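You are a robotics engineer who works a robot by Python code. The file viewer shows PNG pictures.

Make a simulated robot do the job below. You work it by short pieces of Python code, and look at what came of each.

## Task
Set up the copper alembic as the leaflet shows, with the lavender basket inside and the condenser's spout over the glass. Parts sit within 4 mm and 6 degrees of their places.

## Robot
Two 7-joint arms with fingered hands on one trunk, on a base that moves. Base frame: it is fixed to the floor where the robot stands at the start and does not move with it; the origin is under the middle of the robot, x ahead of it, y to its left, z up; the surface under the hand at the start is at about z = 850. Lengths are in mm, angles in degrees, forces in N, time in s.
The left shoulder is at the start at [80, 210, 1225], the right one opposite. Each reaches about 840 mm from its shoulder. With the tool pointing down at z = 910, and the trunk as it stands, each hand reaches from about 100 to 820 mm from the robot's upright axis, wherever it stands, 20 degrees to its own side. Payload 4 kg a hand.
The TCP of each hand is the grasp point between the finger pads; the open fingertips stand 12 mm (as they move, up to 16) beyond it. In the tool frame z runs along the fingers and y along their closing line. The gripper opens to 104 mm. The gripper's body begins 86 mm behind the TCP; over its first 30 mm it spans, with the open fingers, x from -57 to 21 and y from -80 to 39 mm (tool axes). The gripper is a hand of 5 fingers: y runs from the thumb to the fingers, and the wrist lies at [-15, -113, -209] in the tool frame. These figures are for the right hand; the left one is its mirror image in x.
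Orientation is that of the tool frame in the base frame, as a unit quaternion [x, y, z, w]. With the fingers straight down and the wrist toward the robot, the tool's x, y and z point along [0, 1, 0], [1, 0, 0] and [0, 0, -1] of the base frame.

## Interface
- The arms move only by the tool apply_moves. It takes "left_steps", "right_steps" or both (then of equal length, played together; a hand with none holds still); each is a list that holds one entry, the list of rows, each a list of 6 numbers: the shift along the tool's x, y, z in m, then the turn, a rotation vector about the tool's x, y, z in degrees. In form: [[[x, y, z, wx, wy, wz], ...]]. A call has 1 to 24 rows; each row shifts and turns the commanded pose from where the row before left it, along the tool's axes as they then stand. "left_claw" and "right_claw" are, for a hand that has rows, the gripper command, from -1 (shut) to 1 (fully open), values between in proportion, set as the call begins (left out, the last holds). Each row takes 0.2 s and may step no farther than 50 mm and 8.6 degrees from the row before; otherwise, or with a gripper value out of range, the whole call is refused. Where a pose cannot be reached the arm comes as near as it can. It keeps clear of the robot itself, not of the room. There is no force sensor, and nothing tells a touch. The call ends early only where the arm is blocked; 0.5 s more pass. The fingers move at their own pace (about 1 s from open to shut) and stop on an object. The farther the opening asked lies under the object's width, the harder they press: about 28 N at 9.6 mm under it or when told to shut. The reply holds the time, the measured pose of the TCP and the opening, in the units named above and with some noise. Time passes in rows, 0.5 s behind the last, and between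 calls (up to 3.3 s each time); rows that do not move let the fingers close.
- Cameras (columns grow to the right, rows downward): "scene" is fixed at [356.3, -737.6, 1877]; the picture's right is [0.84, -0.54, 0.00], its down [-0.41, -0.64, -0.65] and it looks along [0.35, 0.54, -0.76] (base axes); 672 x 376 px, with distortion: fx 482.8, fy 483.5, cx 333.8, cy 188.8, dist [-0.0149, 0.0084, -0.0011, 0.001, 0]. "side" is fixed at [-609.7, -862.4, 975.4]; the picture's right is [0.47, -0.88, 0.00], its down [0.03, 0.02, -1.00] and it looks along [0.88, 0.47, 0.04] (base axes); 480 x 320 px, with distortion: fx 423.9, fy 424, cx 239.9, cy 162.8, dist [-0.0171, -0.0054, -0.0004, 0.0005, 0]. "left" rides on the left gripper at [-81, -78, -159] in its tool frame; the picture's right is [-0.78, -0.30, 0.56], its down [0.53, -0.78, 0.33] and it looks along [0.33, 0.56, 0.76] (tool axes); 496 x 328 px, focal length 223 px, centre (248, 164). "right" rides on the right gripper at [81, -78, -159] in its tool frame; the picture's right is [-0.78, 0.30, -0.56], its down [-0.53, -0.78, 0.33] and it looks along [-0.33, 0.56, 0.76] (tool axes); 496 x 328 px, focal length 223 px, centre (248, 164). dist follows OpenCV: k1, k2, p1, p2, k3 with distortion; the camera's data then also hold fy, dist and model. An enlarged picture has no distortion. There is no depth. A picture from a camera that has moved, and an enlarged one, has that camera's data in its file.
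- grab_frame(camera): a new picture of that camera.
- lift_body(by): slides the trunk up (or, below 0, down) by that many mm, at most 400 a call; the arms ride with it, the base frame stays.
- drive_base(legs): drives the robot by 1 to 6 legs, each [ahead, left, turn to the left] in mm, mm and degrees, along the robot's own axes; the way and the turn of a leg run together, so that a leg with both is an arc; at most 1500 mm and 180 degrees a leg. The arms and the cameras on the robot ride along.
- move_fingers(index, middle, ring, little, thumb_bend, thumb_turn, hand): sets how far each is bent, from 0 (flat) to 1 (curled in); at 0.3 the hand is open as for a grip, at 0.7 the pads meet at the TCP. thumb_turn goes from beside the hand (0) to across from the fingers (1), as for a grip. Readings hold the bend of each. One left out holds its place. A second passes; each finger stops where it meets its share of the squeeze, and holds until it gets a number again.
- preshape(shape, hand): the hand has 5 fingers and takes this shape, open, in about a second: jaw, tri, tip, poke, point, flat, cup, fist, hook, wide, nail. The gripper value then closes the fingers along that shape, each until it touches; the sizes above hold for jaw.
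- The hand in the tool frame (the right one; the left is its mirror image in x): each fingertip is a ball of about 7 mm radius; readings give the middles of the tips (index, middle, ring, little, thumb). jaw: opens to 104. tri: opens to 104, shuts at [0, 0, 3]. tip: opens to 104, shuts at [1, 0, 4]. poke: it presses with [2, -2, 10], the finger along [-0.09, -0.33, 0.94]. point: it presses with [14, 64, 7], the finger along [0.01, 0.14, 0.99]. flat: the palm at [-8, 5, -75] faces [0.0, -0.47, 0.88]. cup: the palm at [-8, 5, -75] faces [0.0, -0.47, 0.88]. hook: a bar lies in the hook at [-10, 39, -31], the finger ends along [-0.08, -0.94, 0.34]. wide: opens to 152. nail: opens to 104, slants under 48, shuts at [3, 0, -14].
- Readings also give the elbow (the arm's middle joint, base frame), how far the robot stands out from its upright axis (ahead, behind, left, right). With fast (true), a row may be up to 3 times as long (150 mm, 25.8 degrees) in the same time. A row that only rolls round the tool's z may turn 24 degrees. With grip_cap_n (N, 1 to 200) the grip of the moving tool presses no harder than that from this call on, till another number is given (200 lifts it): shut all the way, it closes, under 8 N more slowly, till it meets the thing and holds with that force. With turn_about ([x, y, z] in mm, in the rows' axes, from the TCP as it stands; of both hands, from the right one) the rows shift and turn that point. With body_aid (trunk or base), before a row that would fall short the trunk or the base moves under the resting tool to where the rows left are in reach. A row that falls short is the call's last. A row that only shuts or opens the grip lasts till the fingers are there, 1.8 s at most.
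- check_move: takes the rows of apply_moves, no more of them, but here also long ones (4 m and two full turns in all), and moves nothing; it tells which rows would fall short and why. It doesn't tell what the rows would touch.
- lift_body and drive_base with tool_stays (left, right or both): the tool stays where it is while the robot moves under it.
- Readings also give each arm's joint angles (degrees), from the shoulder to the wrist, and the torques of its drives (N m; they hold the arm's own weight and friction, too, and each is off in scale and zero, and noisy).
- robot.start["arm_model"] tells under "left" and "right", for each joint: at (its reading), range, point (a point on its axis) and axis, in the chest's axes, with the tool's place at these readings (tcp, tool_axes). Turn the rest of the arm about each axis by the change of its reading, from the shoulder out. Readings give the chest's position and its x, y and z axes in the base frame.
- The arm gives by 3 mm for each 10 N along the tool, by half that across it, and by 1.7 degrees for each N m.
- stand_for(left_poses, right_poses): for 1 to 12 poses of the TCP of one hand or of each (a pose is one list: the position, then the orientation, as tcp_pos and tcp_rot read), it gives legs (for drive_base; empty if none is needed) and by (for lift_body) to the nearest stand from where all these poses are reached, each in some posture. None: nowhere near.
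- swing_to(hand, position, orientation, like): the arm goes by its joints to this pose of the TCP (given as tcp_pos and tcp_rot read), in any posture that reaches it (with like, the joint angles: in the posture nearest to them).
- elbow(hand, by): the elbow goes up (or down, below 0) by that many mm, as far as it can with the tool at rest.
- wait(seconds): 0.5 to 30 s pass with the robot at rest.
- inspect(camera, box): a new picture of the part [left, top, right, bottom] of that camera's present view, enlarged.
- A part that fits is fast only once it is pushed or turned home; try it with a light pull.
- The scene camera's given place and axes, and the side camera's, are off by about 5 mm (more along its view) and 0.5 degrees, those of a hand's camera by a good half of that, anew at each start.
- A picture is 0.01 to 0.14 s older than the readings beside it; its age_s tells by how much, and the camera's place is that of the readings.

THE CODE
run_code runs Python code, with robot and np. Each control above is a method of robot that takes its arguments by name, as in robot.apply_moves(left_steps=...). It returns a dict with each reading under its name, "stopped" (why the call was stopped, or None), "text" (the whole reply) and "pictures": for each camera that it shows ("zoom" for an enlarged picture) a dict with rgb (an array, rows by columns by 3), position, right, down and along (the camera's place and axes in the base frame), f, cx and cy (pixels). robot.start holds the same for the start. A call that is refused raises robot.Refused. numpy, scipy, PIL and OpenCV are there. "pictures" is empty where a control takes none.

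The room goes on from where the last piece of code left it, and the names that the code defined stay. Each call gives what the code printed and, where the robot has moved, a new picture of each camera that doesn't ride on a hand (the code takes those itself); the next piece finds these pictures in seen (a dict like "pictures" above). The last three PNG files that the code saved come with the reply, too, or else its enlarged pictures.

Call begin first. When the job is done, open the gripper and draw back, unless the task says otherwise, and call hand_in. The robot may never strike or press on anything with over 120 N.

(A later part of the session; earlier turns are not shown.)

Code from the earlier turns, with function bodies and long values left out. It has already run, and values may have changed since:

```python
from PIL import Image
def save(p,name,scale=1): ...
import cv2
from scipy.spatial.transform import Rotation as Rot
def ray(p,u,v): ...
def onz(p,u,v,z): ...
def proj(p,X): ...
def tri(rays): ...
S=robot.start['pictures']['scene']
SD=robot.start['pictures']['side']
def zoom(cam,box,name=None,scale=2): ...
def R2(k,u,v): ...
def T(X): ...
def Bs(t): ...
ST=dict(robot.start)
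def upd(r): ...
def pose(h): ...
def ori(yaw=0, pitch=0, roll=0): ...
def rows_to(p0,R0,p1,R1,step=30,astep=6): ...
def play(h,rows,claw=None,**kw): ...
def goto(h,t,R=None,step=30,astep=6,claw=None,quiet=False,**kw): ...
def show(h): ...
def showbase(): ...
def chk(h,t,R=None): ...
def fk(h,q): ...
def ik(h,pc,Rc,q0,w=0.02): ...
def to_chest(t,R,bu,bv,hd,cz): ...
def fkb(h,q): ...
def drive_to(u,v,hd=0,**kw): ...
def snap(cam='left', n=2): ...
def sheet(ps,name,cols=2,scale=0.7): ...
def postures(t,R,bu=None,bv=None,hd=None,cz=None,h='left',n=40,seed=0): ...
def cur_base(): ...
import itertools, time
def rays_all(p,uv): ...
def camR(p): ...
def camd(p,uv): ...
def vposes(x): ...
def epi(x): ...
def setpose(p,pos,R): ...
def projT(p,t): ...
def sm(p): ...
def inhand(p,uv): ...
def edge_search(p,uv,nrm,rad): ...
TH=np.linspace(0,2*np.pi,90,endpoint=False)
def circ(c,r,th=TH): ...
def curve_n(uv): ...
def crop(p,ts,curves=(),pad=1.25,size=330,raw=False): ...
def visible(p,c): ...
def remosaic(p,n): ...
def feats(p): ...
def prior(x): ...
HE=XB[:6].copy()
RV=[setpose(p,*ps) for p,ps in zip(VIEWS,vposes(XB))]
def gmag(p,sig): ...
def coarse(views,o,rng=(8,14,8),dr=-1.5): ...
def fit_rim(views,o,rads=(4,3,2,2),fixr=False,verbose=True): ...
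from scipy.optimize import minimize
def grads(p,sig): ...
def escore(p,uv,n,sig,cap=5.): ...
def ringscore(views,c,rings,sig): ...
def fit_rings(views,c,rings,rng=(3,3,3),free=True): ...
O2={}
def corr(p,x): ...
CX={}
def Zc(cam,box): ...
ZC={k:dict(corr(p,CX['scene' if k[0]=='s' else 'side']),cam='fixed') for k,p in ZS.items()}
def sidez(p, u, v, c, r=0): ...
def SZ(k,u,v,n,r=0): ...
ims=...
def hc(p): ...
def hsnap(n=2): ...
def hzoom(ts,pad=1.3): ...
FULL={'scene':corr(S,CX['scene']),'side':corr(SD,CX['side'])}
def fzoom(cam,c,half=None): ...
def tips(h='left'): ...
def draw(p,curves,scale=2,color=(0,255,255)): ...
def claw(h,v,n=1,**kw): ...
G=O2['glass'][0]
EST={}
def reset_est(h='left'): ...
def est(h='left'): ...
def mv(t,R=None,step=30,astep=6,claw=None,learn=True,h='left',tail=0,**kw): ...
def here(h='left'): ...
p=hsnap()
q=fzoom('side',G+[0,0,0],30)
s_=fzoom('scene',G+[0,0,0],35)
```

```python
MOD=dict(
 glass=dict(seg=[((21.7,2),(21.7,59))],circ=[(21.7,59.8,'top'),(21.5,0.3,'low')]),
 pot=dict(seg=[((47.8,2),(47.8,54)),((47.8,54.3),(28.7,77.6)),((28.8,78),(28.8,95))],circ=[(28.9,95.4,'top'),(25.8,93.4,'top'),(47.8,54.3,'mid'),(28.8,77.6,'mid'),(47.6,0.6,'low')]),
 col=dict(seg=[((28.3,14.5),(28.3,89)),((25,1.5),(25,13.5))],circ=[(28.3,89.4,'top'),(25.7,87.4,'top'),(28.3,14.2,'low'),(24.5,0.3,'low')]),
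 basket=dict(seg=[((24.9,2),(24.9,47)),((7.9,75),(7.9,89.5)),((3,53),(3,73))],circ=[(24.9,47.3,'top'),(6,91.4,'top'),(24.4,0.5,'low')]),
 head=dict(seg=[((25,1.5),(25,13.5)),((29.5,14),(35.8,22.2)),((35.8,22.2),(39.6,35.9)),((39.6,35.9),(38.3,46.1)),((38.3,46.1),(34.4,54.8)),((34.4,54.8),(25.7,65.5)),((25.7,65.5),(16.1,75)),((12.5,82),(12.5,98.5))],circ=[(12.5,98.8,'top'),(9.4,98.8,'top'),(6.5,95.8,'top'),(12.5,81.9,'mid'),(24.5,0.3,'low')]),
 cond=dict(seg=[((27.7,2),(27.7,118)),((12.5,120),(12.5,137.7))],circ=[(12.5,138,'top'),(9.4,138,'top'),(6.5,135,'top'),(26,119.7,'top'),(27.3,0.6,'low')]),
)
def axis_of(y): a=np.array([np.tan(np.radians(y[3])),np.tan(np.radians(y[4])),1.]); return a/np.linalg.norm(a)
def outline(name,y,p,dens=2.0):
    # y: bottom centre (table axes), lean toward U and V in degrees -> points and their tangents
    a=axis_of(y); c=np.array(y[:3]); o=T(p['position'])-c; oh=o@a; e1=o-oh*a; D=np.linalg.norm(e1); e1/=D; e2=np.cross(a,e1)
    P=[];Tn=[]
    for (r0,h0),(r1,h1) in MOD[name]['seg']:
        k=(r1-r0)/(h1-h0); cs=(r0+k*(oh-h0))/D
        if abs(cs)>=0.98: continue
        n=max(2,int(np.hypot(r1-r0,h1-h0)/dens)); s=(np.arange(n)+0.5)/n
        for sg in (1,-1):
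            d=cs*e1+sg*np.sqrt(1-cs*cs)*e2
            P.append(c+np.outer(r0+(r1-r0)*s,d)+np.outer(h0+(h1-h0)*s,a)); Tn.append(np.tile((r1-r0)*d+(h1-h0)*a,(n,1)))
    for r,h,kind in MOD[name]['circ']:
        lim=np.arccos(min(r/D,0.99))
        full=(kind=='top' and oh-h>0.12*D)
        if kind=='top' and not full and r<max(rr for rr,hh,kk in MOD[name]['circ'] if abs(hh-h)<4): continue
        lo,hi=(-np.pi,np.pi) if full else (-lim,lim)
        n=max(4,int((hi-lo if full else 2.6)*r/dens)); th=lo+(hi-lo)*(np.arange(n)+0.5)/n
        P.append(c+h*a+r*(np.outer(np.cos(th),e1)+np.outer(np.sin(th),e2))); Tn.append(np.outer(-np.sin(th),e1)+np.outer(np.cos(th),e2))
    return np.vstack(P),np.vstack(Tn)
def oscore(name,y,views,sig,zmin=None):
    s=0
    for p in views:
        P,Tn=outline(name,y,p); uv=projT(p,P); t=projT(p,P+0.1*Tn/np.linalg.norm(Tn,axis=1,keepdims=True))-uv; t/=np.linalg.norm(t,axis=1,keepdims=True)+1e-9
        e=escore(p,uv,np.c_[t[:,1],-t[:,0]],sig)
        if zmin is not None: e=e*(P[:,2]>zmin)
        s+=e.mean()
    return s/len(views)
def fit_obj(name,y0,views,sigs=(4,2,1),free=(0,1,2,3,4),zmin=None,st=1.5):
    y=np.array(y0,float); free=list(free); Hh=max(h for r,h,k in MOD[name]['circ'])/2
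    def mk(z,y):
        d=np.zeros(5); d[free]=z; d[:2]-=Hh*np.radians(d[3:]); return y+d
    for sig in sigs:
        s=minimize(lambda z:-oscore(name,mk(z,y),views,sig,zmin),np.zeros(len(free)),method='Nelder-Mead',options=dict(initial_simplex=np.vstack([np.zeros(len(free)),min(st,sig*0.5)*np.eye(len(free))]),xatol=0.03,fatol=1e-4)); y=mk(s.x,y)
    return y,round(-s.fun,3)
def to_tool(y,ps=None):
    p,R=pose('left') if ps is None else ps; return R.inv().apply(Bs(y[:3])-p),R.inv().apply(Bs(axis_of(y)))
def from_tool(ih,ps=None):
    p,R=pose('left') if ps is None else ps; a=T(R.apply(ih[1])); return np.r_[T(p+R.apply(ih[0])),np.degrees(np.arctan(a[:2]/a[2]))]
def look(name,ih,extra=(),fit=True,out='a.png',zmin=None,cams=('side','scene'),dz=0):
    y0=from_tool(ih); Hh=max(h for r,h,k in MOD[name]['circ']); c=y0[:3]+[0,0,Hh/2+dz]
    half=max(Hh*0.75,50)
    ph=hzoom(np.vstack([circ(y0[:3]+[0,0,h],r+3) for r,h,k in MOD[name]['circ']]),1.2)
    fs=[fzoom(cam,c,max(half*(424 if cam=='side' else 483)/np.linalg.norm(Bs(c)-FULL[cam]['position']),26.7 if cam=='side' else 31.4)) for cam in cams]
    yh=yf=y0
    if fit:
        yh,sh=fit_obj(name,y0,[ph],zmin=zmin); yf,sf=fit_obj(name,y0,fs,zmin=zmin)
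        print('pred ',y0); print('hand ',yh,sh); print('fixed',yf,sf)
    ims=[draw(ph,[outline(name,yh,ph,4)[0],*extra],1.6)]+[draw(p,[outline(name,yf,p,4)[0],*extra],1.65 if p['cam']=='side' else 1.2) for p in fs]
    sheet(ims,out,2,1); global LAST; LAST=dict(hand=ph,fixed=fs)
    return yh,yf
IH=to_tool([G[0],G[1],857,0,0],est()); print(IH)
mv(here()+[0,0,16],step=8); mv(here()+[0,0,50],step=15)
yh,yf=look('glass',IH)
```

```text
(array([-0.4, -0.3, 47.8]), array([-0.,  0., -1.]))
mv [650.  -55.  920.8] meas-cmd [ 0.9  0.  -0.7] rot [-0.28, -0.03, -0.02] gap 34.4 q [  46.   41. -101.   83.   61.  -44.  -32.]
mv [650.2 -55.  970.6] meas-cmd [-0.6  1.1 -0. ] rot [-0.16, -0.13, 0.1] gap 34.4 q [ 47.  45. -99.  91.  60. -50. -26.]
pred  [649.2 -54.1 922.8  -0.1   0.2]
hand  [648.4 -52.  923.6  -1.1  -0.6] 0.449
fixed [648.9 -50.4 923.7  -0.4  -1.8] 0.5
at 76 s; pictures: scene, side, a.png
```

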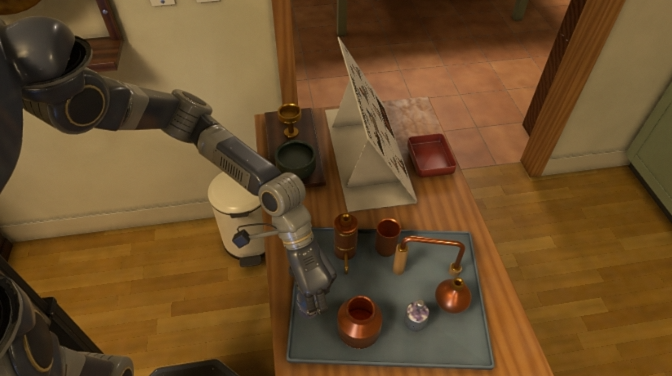

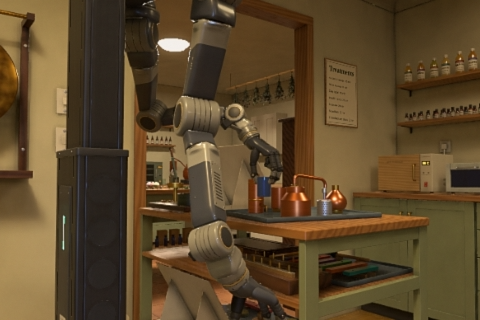

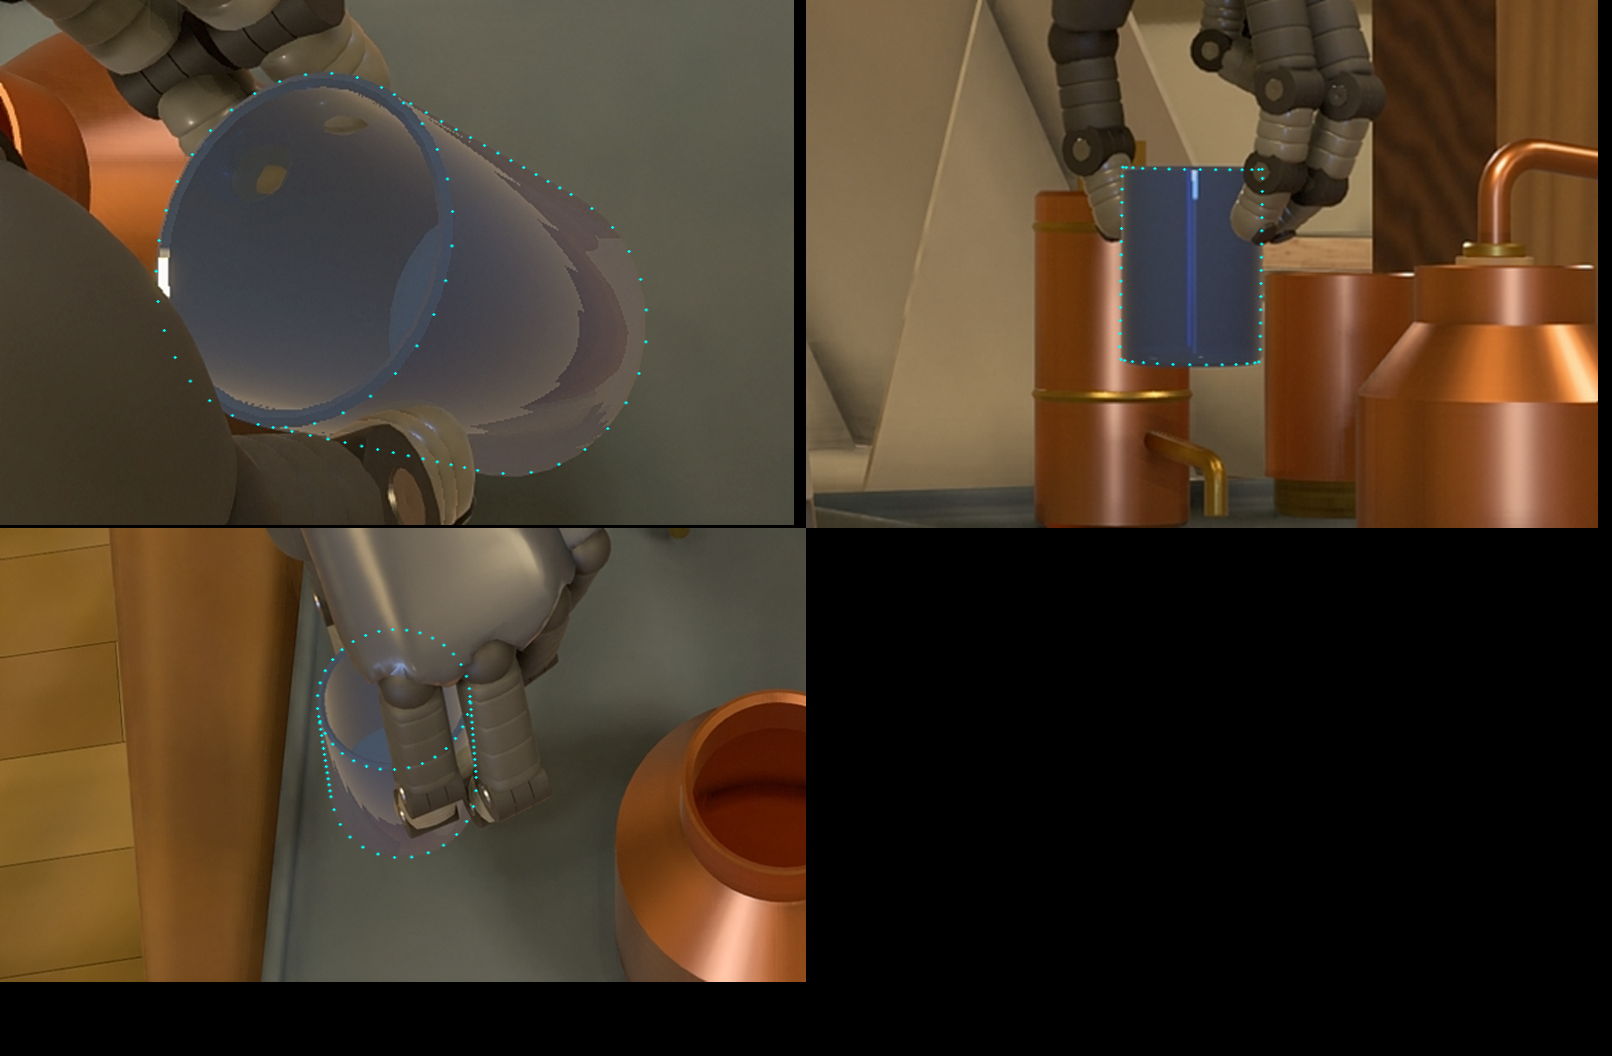

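```python
IH=to_tool(yh); print(IH)
mv([650,-50,1080],ori(-70)); mv([640,60,1090],ori(-10),step=25,astep=5)
drive_to(215,280,0); reset_est(); show('left')
C=np.array([679,625,874.5])
chk('left',[C[0],C[1],922],ori(0))
mv([C[0],C[1],1080],ori(0),step=25); 
yh,yf=look('glass',IH)
```

```text
(array([-0.4, -2.5, 47. ]), array([-0.,  0., -1.]))
mv [ 650  -50 1080] meas-cmd [-0.4  1.2  0.7] rot [-0.32, -0.13, -0.03] gap 34.4 q [ 45.  55. -88. 103.  66. -63. -16.]
mv [ 640   60 1090] meas-cmd [-0.8  0.1 -0.5] rot [-0.07, -0.09, 0.15] gap 35.2 q [ 67.  41. -97. 124.  20. -82.  39.]
base [221.  279.1] 0.10000000000000142 chest z 1404.2 out [472.0, 270.0, 473.0, 335.0]
left T [ 630.5  423.  1090. ] yaw/tiltV/tiltU [-9.8  0.2 -0. ] gap 33.8 q [ 67.2  41.3 -97.3 124.1  20.5 -81.9  39.2] elbow [ 357.3  685.  1179. ]
every row is in reach
left fingertips at the last pose, as now bent (base frame): [[895.0, 279.0, 918.0], [900.0, 294.0, 918.0], [883.0, 320.0, 987.0], [886.0, 332.0, 993.0], [851.0, 307.0, 918.0]]
mv [ 679.  625. 1080.] meas-cmd [0.5 2.2 0.9] rot [-0.22, -0.13, -0.24] gap 33.8 q [ 89.  53. -90. 107.  44. -65.  16.]
pred  [ 677.1  626.6 1033.9    0.4   -1. ]
hand  [ 678.9  622.8 1033.5    0.1    0.7] 0.515
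fixed [ 677.6  626.9 1032.     1.8    1.9] 0.585
at 86 s; pictures: scene, side, a.png
```

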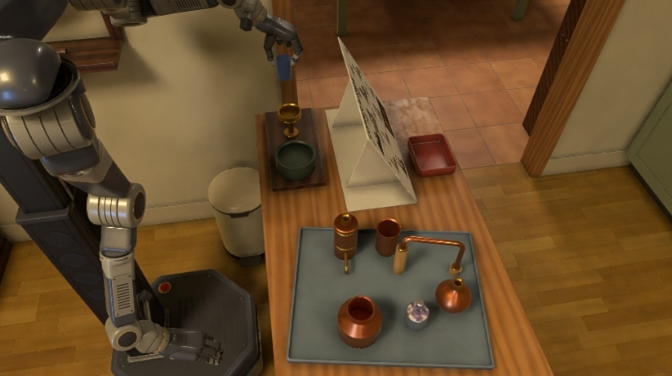

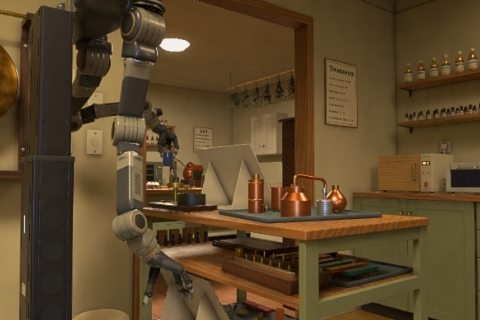

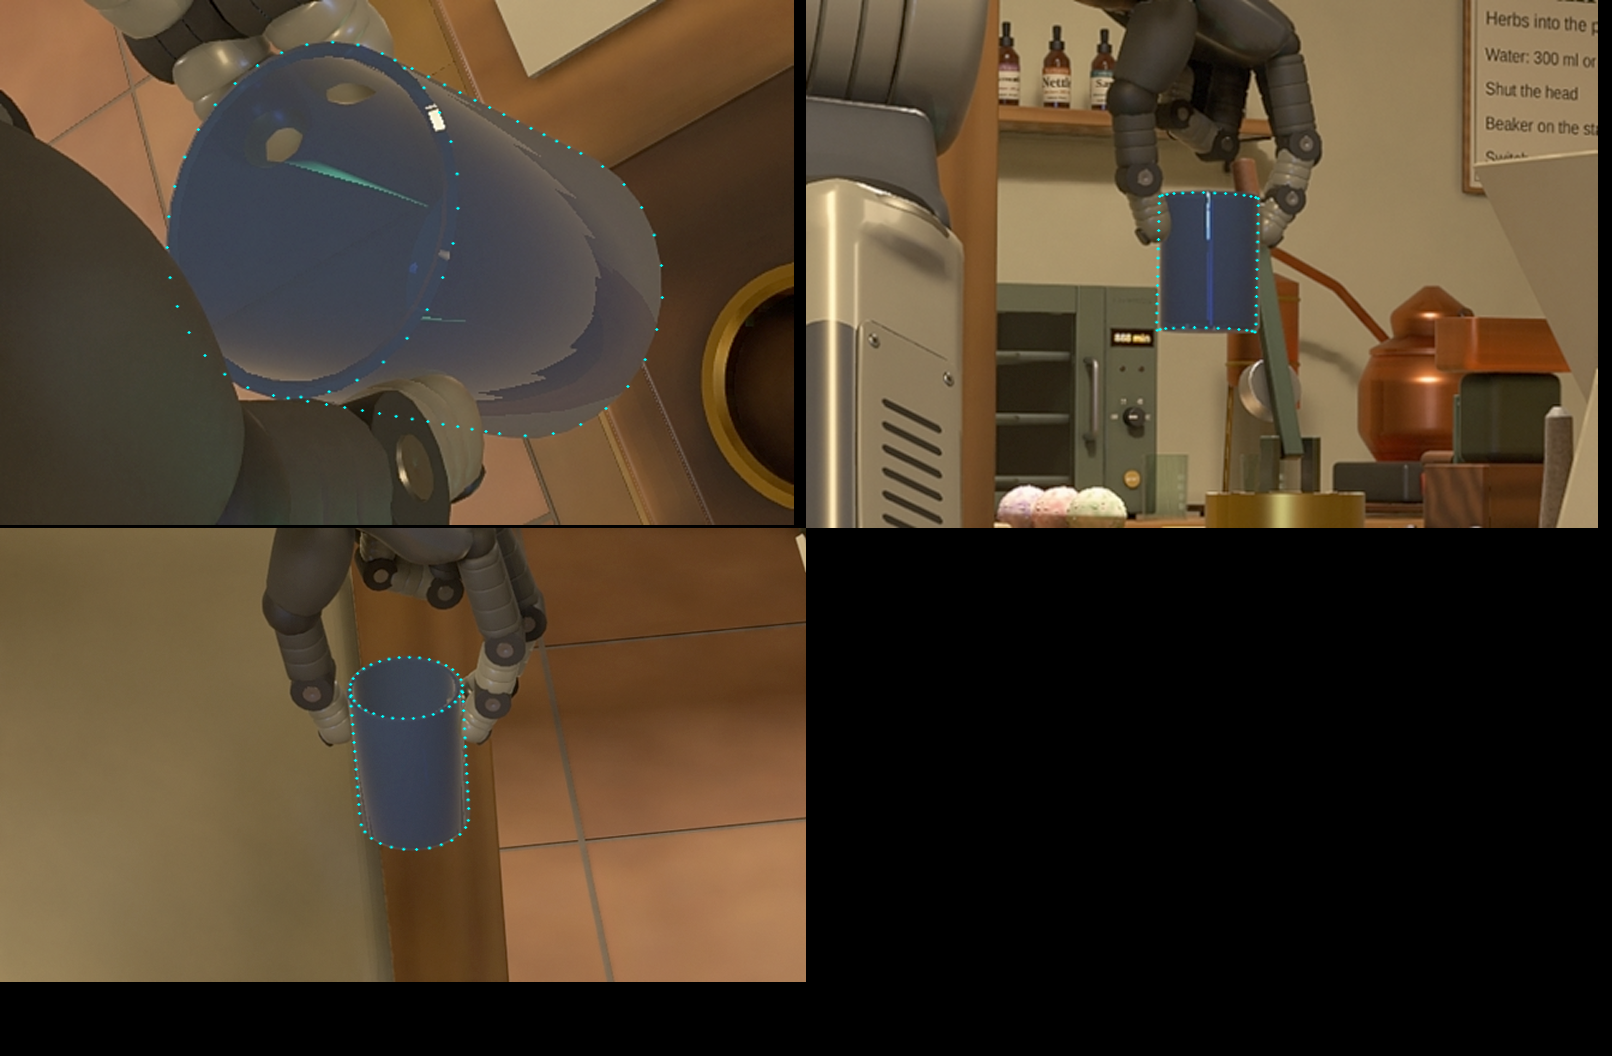

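```python
IH=to_tool((yh+yf)/2)
def place_pose(ih,b,R,level=False):
    if level:
        a=R.apply(ih[1]); v=np.cross(a,[0,0,1.]); R=Rot.from_rotvec(v)*R
    return T(Bs(b)-R.apply(ih[0])),R
t,R=place_pose(IH,[C[0],C[1]+1,970],ori(0)); mv(t,R,step=15)
t,R=place_pose(IH,[C[0],C[1]+1,895],ori(0)); mv(t,R,step=10)
ring=[circ([C[0],C[1],884.3],28,TH[::2])]
yh,yf=look('glass',IH,extra=ring)
```

```text
mv [ 680.4  628.2 1018.2] meas-cmd [-0.3  0.  -2.3] rot [-0.35, 0.09, 0.27] gap 34.4 q [ 92.  47. -97. 101.  39. -56.  13.]
mv [680.4 628.2 943.2] meas-cmd [-1.2  2.6 -1.1] rot [0.16, 0.03, 0.27] gap 32.8 q [  94.   40. -102.   90.   34.  -45.    9.]
pred  [677.8 628.7 893.9   1.1   1. ]
hand  [679.6 630.  889.1   2.2   1.2] 0.524
fixed [679.3 631.1 897.1  -1.5  -6.3] 0.465
at 90 s; pictures: scene, side, a.png
```

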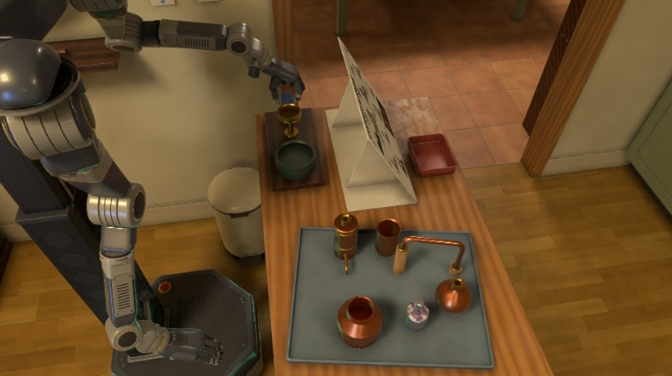

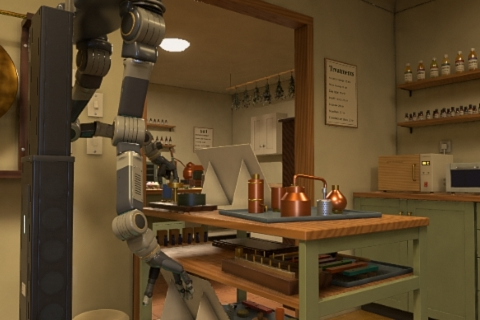

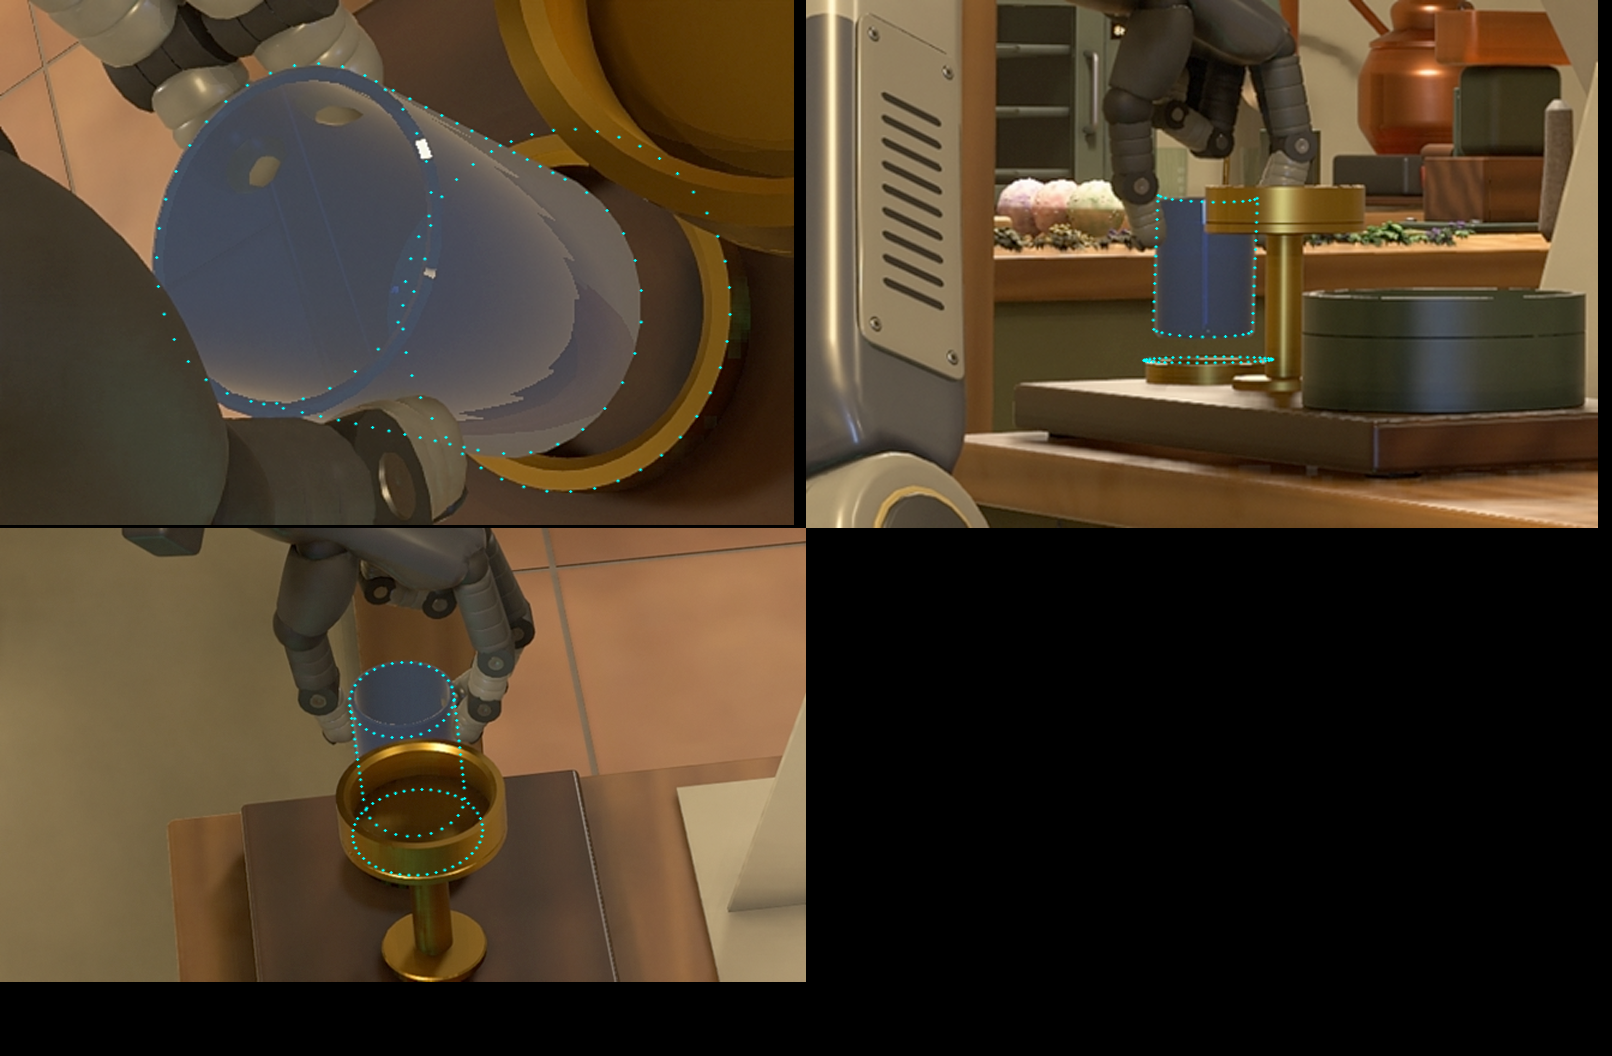

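```python
def shiftcam(p,d):
    q=dict(p); q['position']=np.array(p['position'])+Bs(d); return q
def cem(f,x0,sd,n=120,it=14,seed=0):
    rs=np.random.RandomState(seed); mu=np.array(x0,float); Cv=np.diag(np.array(sd,float)**2); best=(f(mu),mu)
    for k in range(it):
        X=rs.multivariate_normal(mu,Cv,n); v=np.array([f(x) for x in X]); i=np.argsort(-v)[:n//6]; E=X[i]
        if v[i[0]]>best[0]: best=(v[i[0]],X[i[0]])
        Cv=0.35*Cv+0.65*((E-mu).T@(E-mu)/len(E)); mu=E.mean(0)
    return mu if f(mu)>best[0] else best[1]
def refscore(p,refs,sig):
    s=0
    for c in refs:
        uv=projT(p,c); s+=escore(p,uv,curve_n(uv),sig).mean()
    return s/max(1,len(refs))
def joint(name,y0,ph,fs,refs=(),sd=2.5,sda=1.5,zmin=None,wh=1.0):
    Hh=max(h for r,h,k in MOD[name]['circ'])/2
    for p,sg in [(ph,(3,1.2))]+[(p,(1.6,0.8)) for p in fs]:
        for s_ in sg: grads(p,s_)
    def mk(z): d=np.array(z[:5]); d[:2]-=Hh*np.radians(d[3:]); return np.array(y0)+d
    def f(z,k):
        y=mk(z); q=shiftcam(ph,z[5:8]); sh=(3,1.2)[k]; sf=(1.6,0.8)[k]
        return wh*oscore(name,y,[q],sh,zmin)+len(fs)*oscore(name,y,fs,sf,zmin)+(0.6*refscore(q,refs,sh) if len(refs) else 0)-0.004*(z[5:8]**2).sum()
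    z=cem(lambda z:f(z,0),np.zeros(8),[sd,sd,sd*0.6,sda,sda,.7,.7,.7],n=100,it=12)
    z=cem(lambda z:f(z,1),z,[.4,.4,.4,.3,.3,.3,.3,.3],n=70,it=8)
    return mk(z),z[5:8],f(z,1)
def getviews(name,y0,refs=(),cams=('side','scene'),dz=0):
    Hh=max(h for r,h,k in MOD[name]['circ']); c=y0[:3]+[0,0,Hh/2+dz]; half=max(Hh*0.75,50)
    ph=hzoom(np.vstack([circ(y0[:3]+[0,0,h],r+3) for r,h,k in MOD[name]['circ']]+list(refs)),1.15)
    fs=[fzoom(cam,c,max(half*(424 if cam=='side' else 483)/np.linalg.norm(Bs(c)-FULL[cam]['position']),26.7 if cam=='side' else 31.4)) for cam in cams]
    return ph,fs
def look2(name,ih,refs=(),out='a.png',zmin=None,cams=('side','scene'),dz=-10,y0=None,**kw):
    y0=from_tool(ih,est()) if y0 is None else np.array(y0,float)
    ph,fs=getviews(name,y0,refs,cams,dz); t0=time.time()
    y,d,sc=joint(name,y0,ph,fs,refs,zmin=zmin,**kw); q=shiftcam(ph,d)
    print('pred',y0,'fit',y,'camshift',d,'score %.2f'%sc,'%.0fs'%(time.time()-t0))
    ims=[draw(q,[outline(name,y,q,4)[0],*[r[::2] for r in refs]],1.6)]+[draw(p,[outline(name,y,p,4)[0],*[r[::3] for r in refs]],1.65 if p['cam']=='side' else 1.2) for p in fs]
    sheet(ims,out,2,1); global LAST; LAST=dict(hand=q,fixed=fs,y=y)
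    return y
ringrefs=[circ([C[0],C[1],884.3],28),circ([C[0],C[1],882.2],23)]
y=look2('glass',IH,ringrefs)
```

```text
pred [678.7 626.7 894.7   1.1   1.1] fit [678.5 628.3 895.3  -0.2   0.1] camshift [ 0.  -0.4  1.7] score 1.67 4s
at 90 s; pictures: a.png
```

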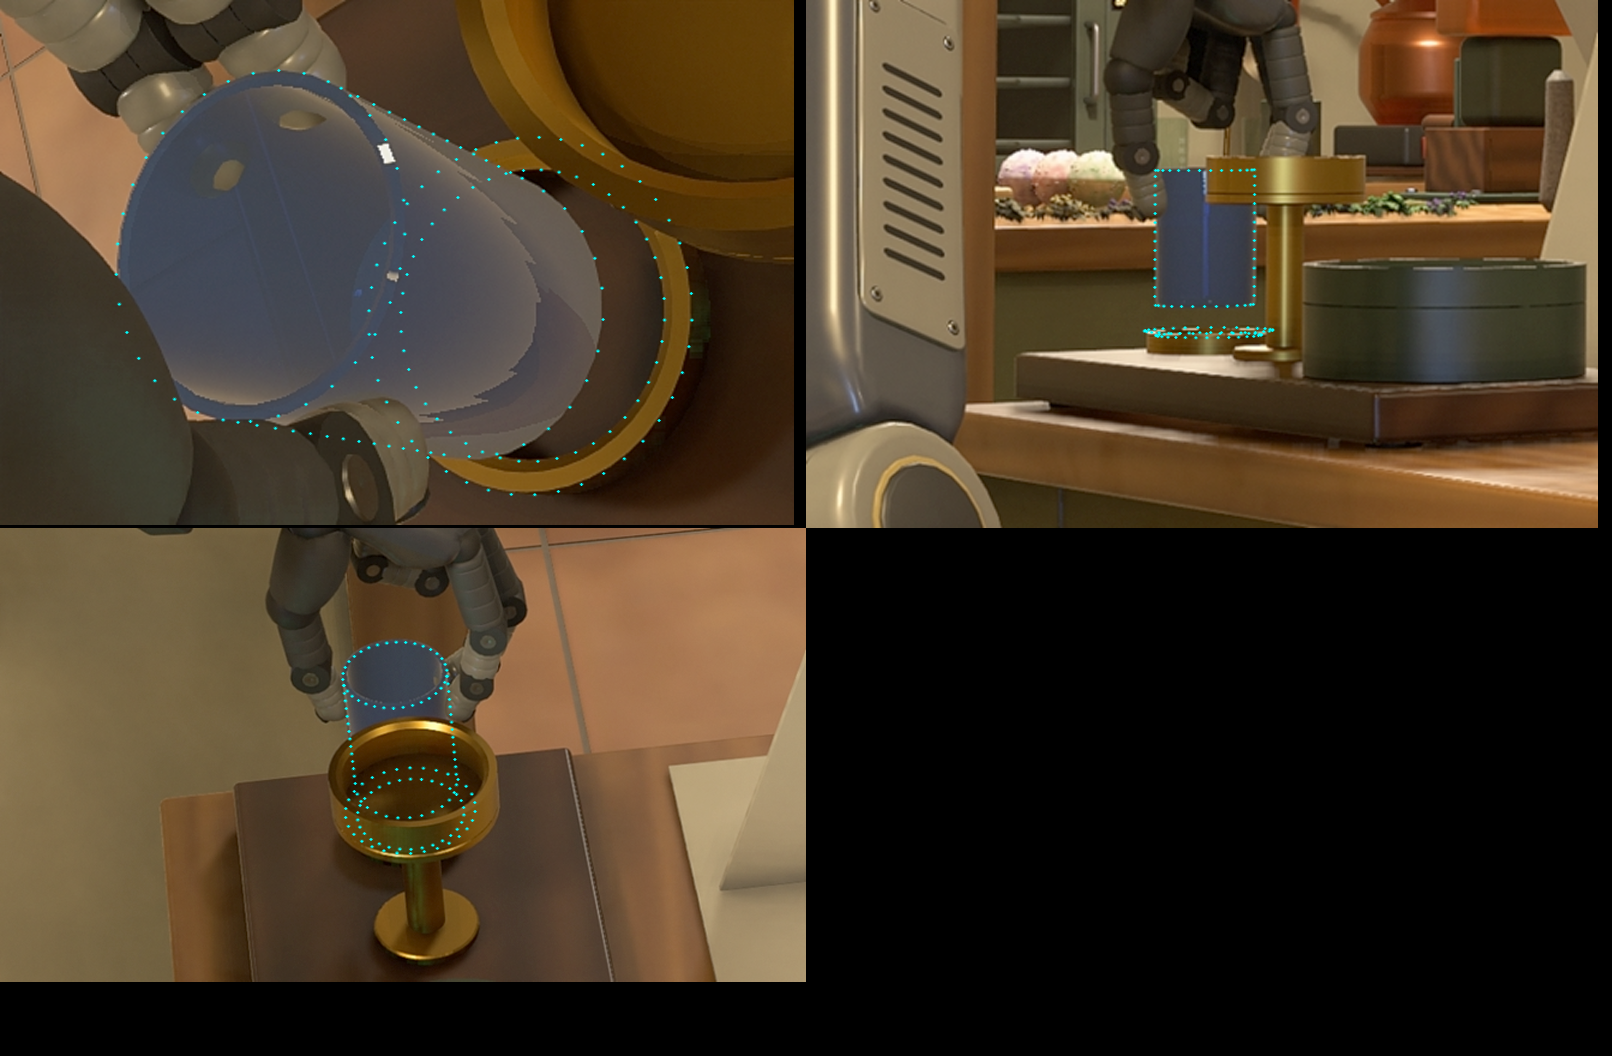

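```python
IH=to_tool(y,est())
mv(here()+[0.6,-3.4,-8],step=5)
y=look2('glass',IH,ringrefs,sd=1.5,sda=0.8)
```

```text
mv [680.7 625.5 934.9] meas-cmd [ 0.5  2.5 -0.2] rot [0.12, 0.03, 0.2] gap 32.8 q [  93.   39. -102.   89.   33.  -45.    9.]
pred [679.3 625.6 887.3  -0.2   0. ] fit [680.5 625.5 887.1  -0.3  -0.4] camshift [-0.8  0.1  1.2] score 1.72 4s
at 91 s; pictures: scene, side, a.png
```

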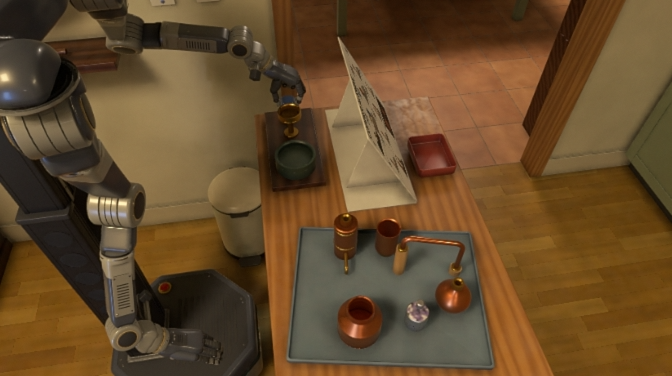

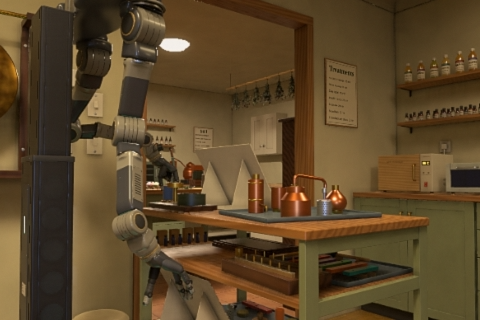

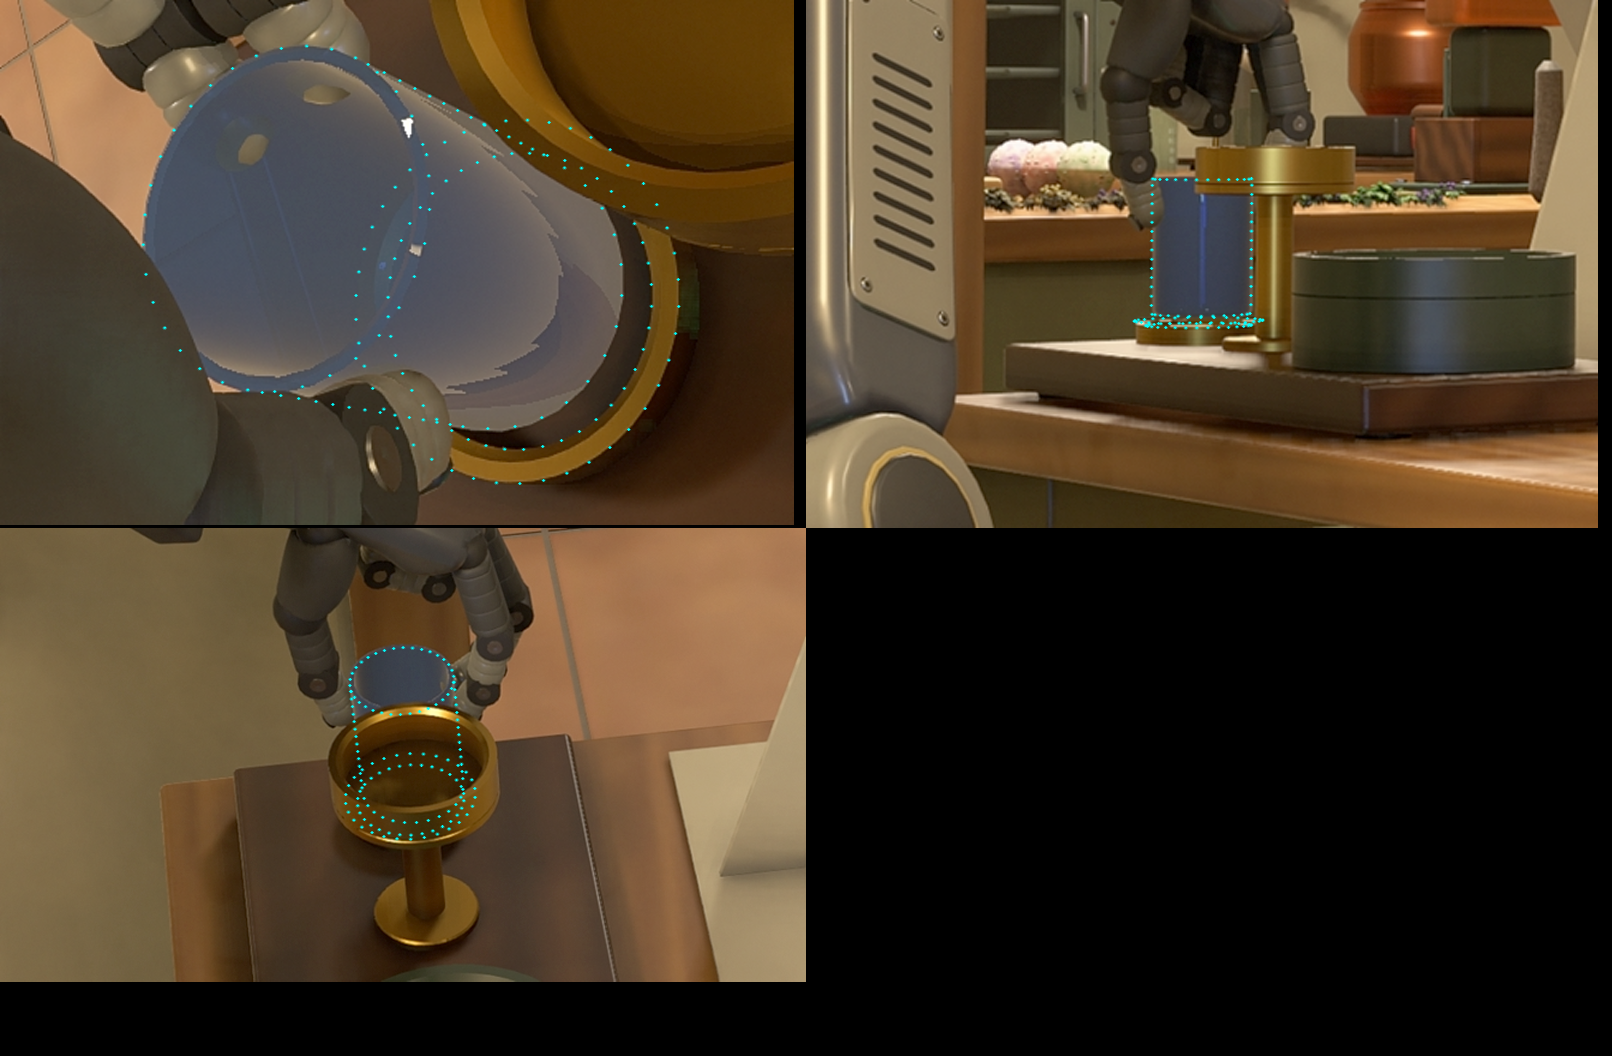

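```python
IH=to_tool(y,est())
mv(here()+[-1.2,-0.6,-1],step=3); mv(here()+[0,0,-7],step=2.5)
y=look2('glass',IH,ringrefs,sd=1.2,sda=0.8,zmin=885)
```

```text
mv [679.6 625.5 933.9] meas-cmd [0.3 0.6 0.6] rot [0.03, -0.08, 0.15] gap 32.8 q [  94.   39. -103.   89.   33.  -44.    9.]
mv [679.7 625.6 927. ] meas-cmd [0.3 0.9 0.6] rot [0.08, 0.04, 0.12] gap 32.8 q [  94.   39. -103.   88.   33.  -44.    9.]
pred [679.4 625.4 879.4  -0.3  -0.5] fit [677.9 626.4 881.5   0.4  -2.7] camshift [-0.2 -1.2  1.3] score 1.36 4s
at 92 s; pictures: scene, side, a.png
```

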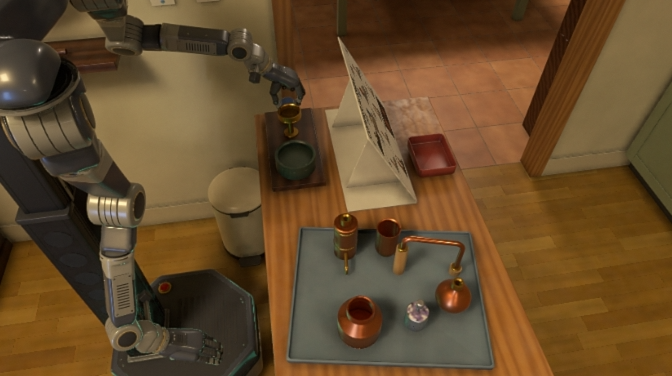

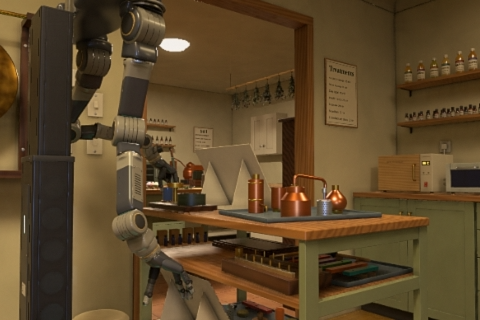

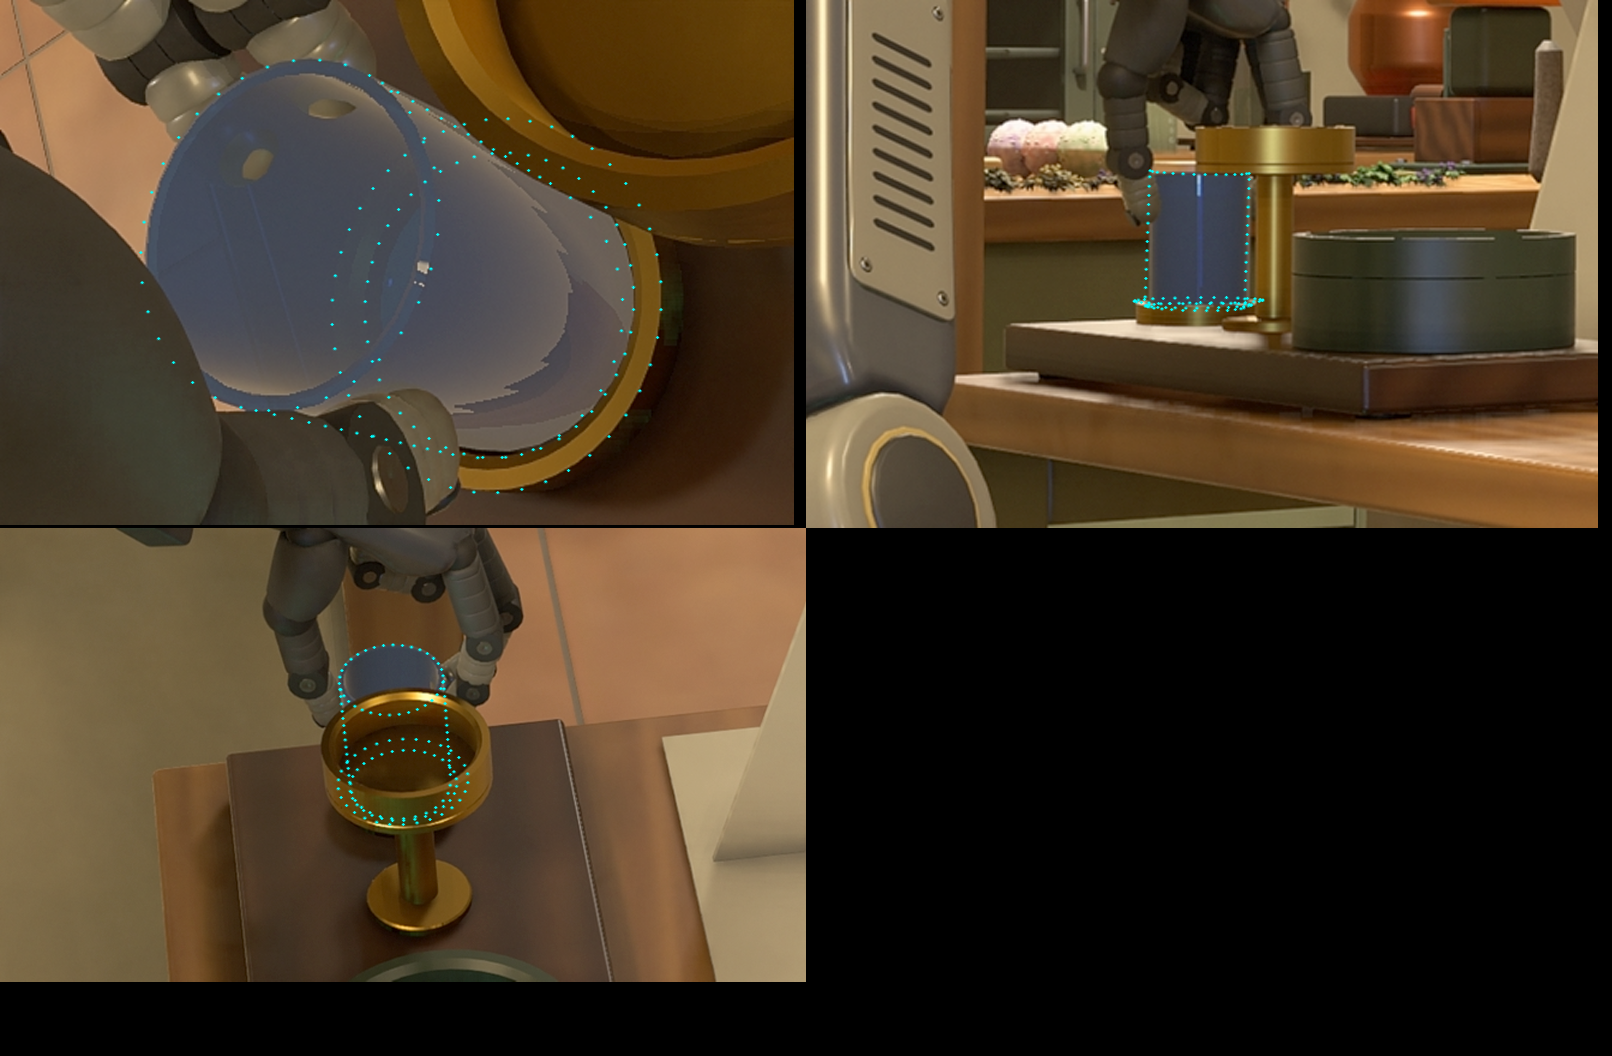

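```python
mv(here()+[0,0,-5.5],step=2,learn=False)
claw('left',0.2); 
mv(here()+[0,0,30],step=10); mv(here()+[0,0,70],step=25)
y=look2('glass',IH,ringrefs,y0=[C[0],C[1],874.5,0,0],sd=1,sda=0.6,zmin=885)
```

```text
mv [679.8 625.9 921.7] meas-cmd [-0.5  0.4  1. ] rot [-0.0, -0.07, 0.09] gap 32.8 q [  93.   38. -103.   87.   32.  -43.    8.]
gap 64.3 tips [[-8.2, 38.7, 4.2], [8.8, 38.2, 4.1], [-0.5, -39.4, 3.2]]
mv [679.8 625.9 951.7] meas-cmd [ 0.9 -0.5 -0.6] rot [0.06, 0.03, 0.09] gap 64.3 q [  93.   41. -102.   92.   34.  -47.   10.]
mv [ 680.   625.8 1021.5] meas-cmd [-0.2 -0.2  0.4] rot [-0.02, -0.07, 0.06] gap 64.3 q [ 92.  46. -96. 101.  38. -57.  14.]
pred [679.  625.  874.5   0.    0. ] fit [679.  623.9 876.5  -0.6  -0.4] camshift [-0.7 -0.9  0.9] score 1.56 4s
at 97 s; pictures: scene, side, a.png
```

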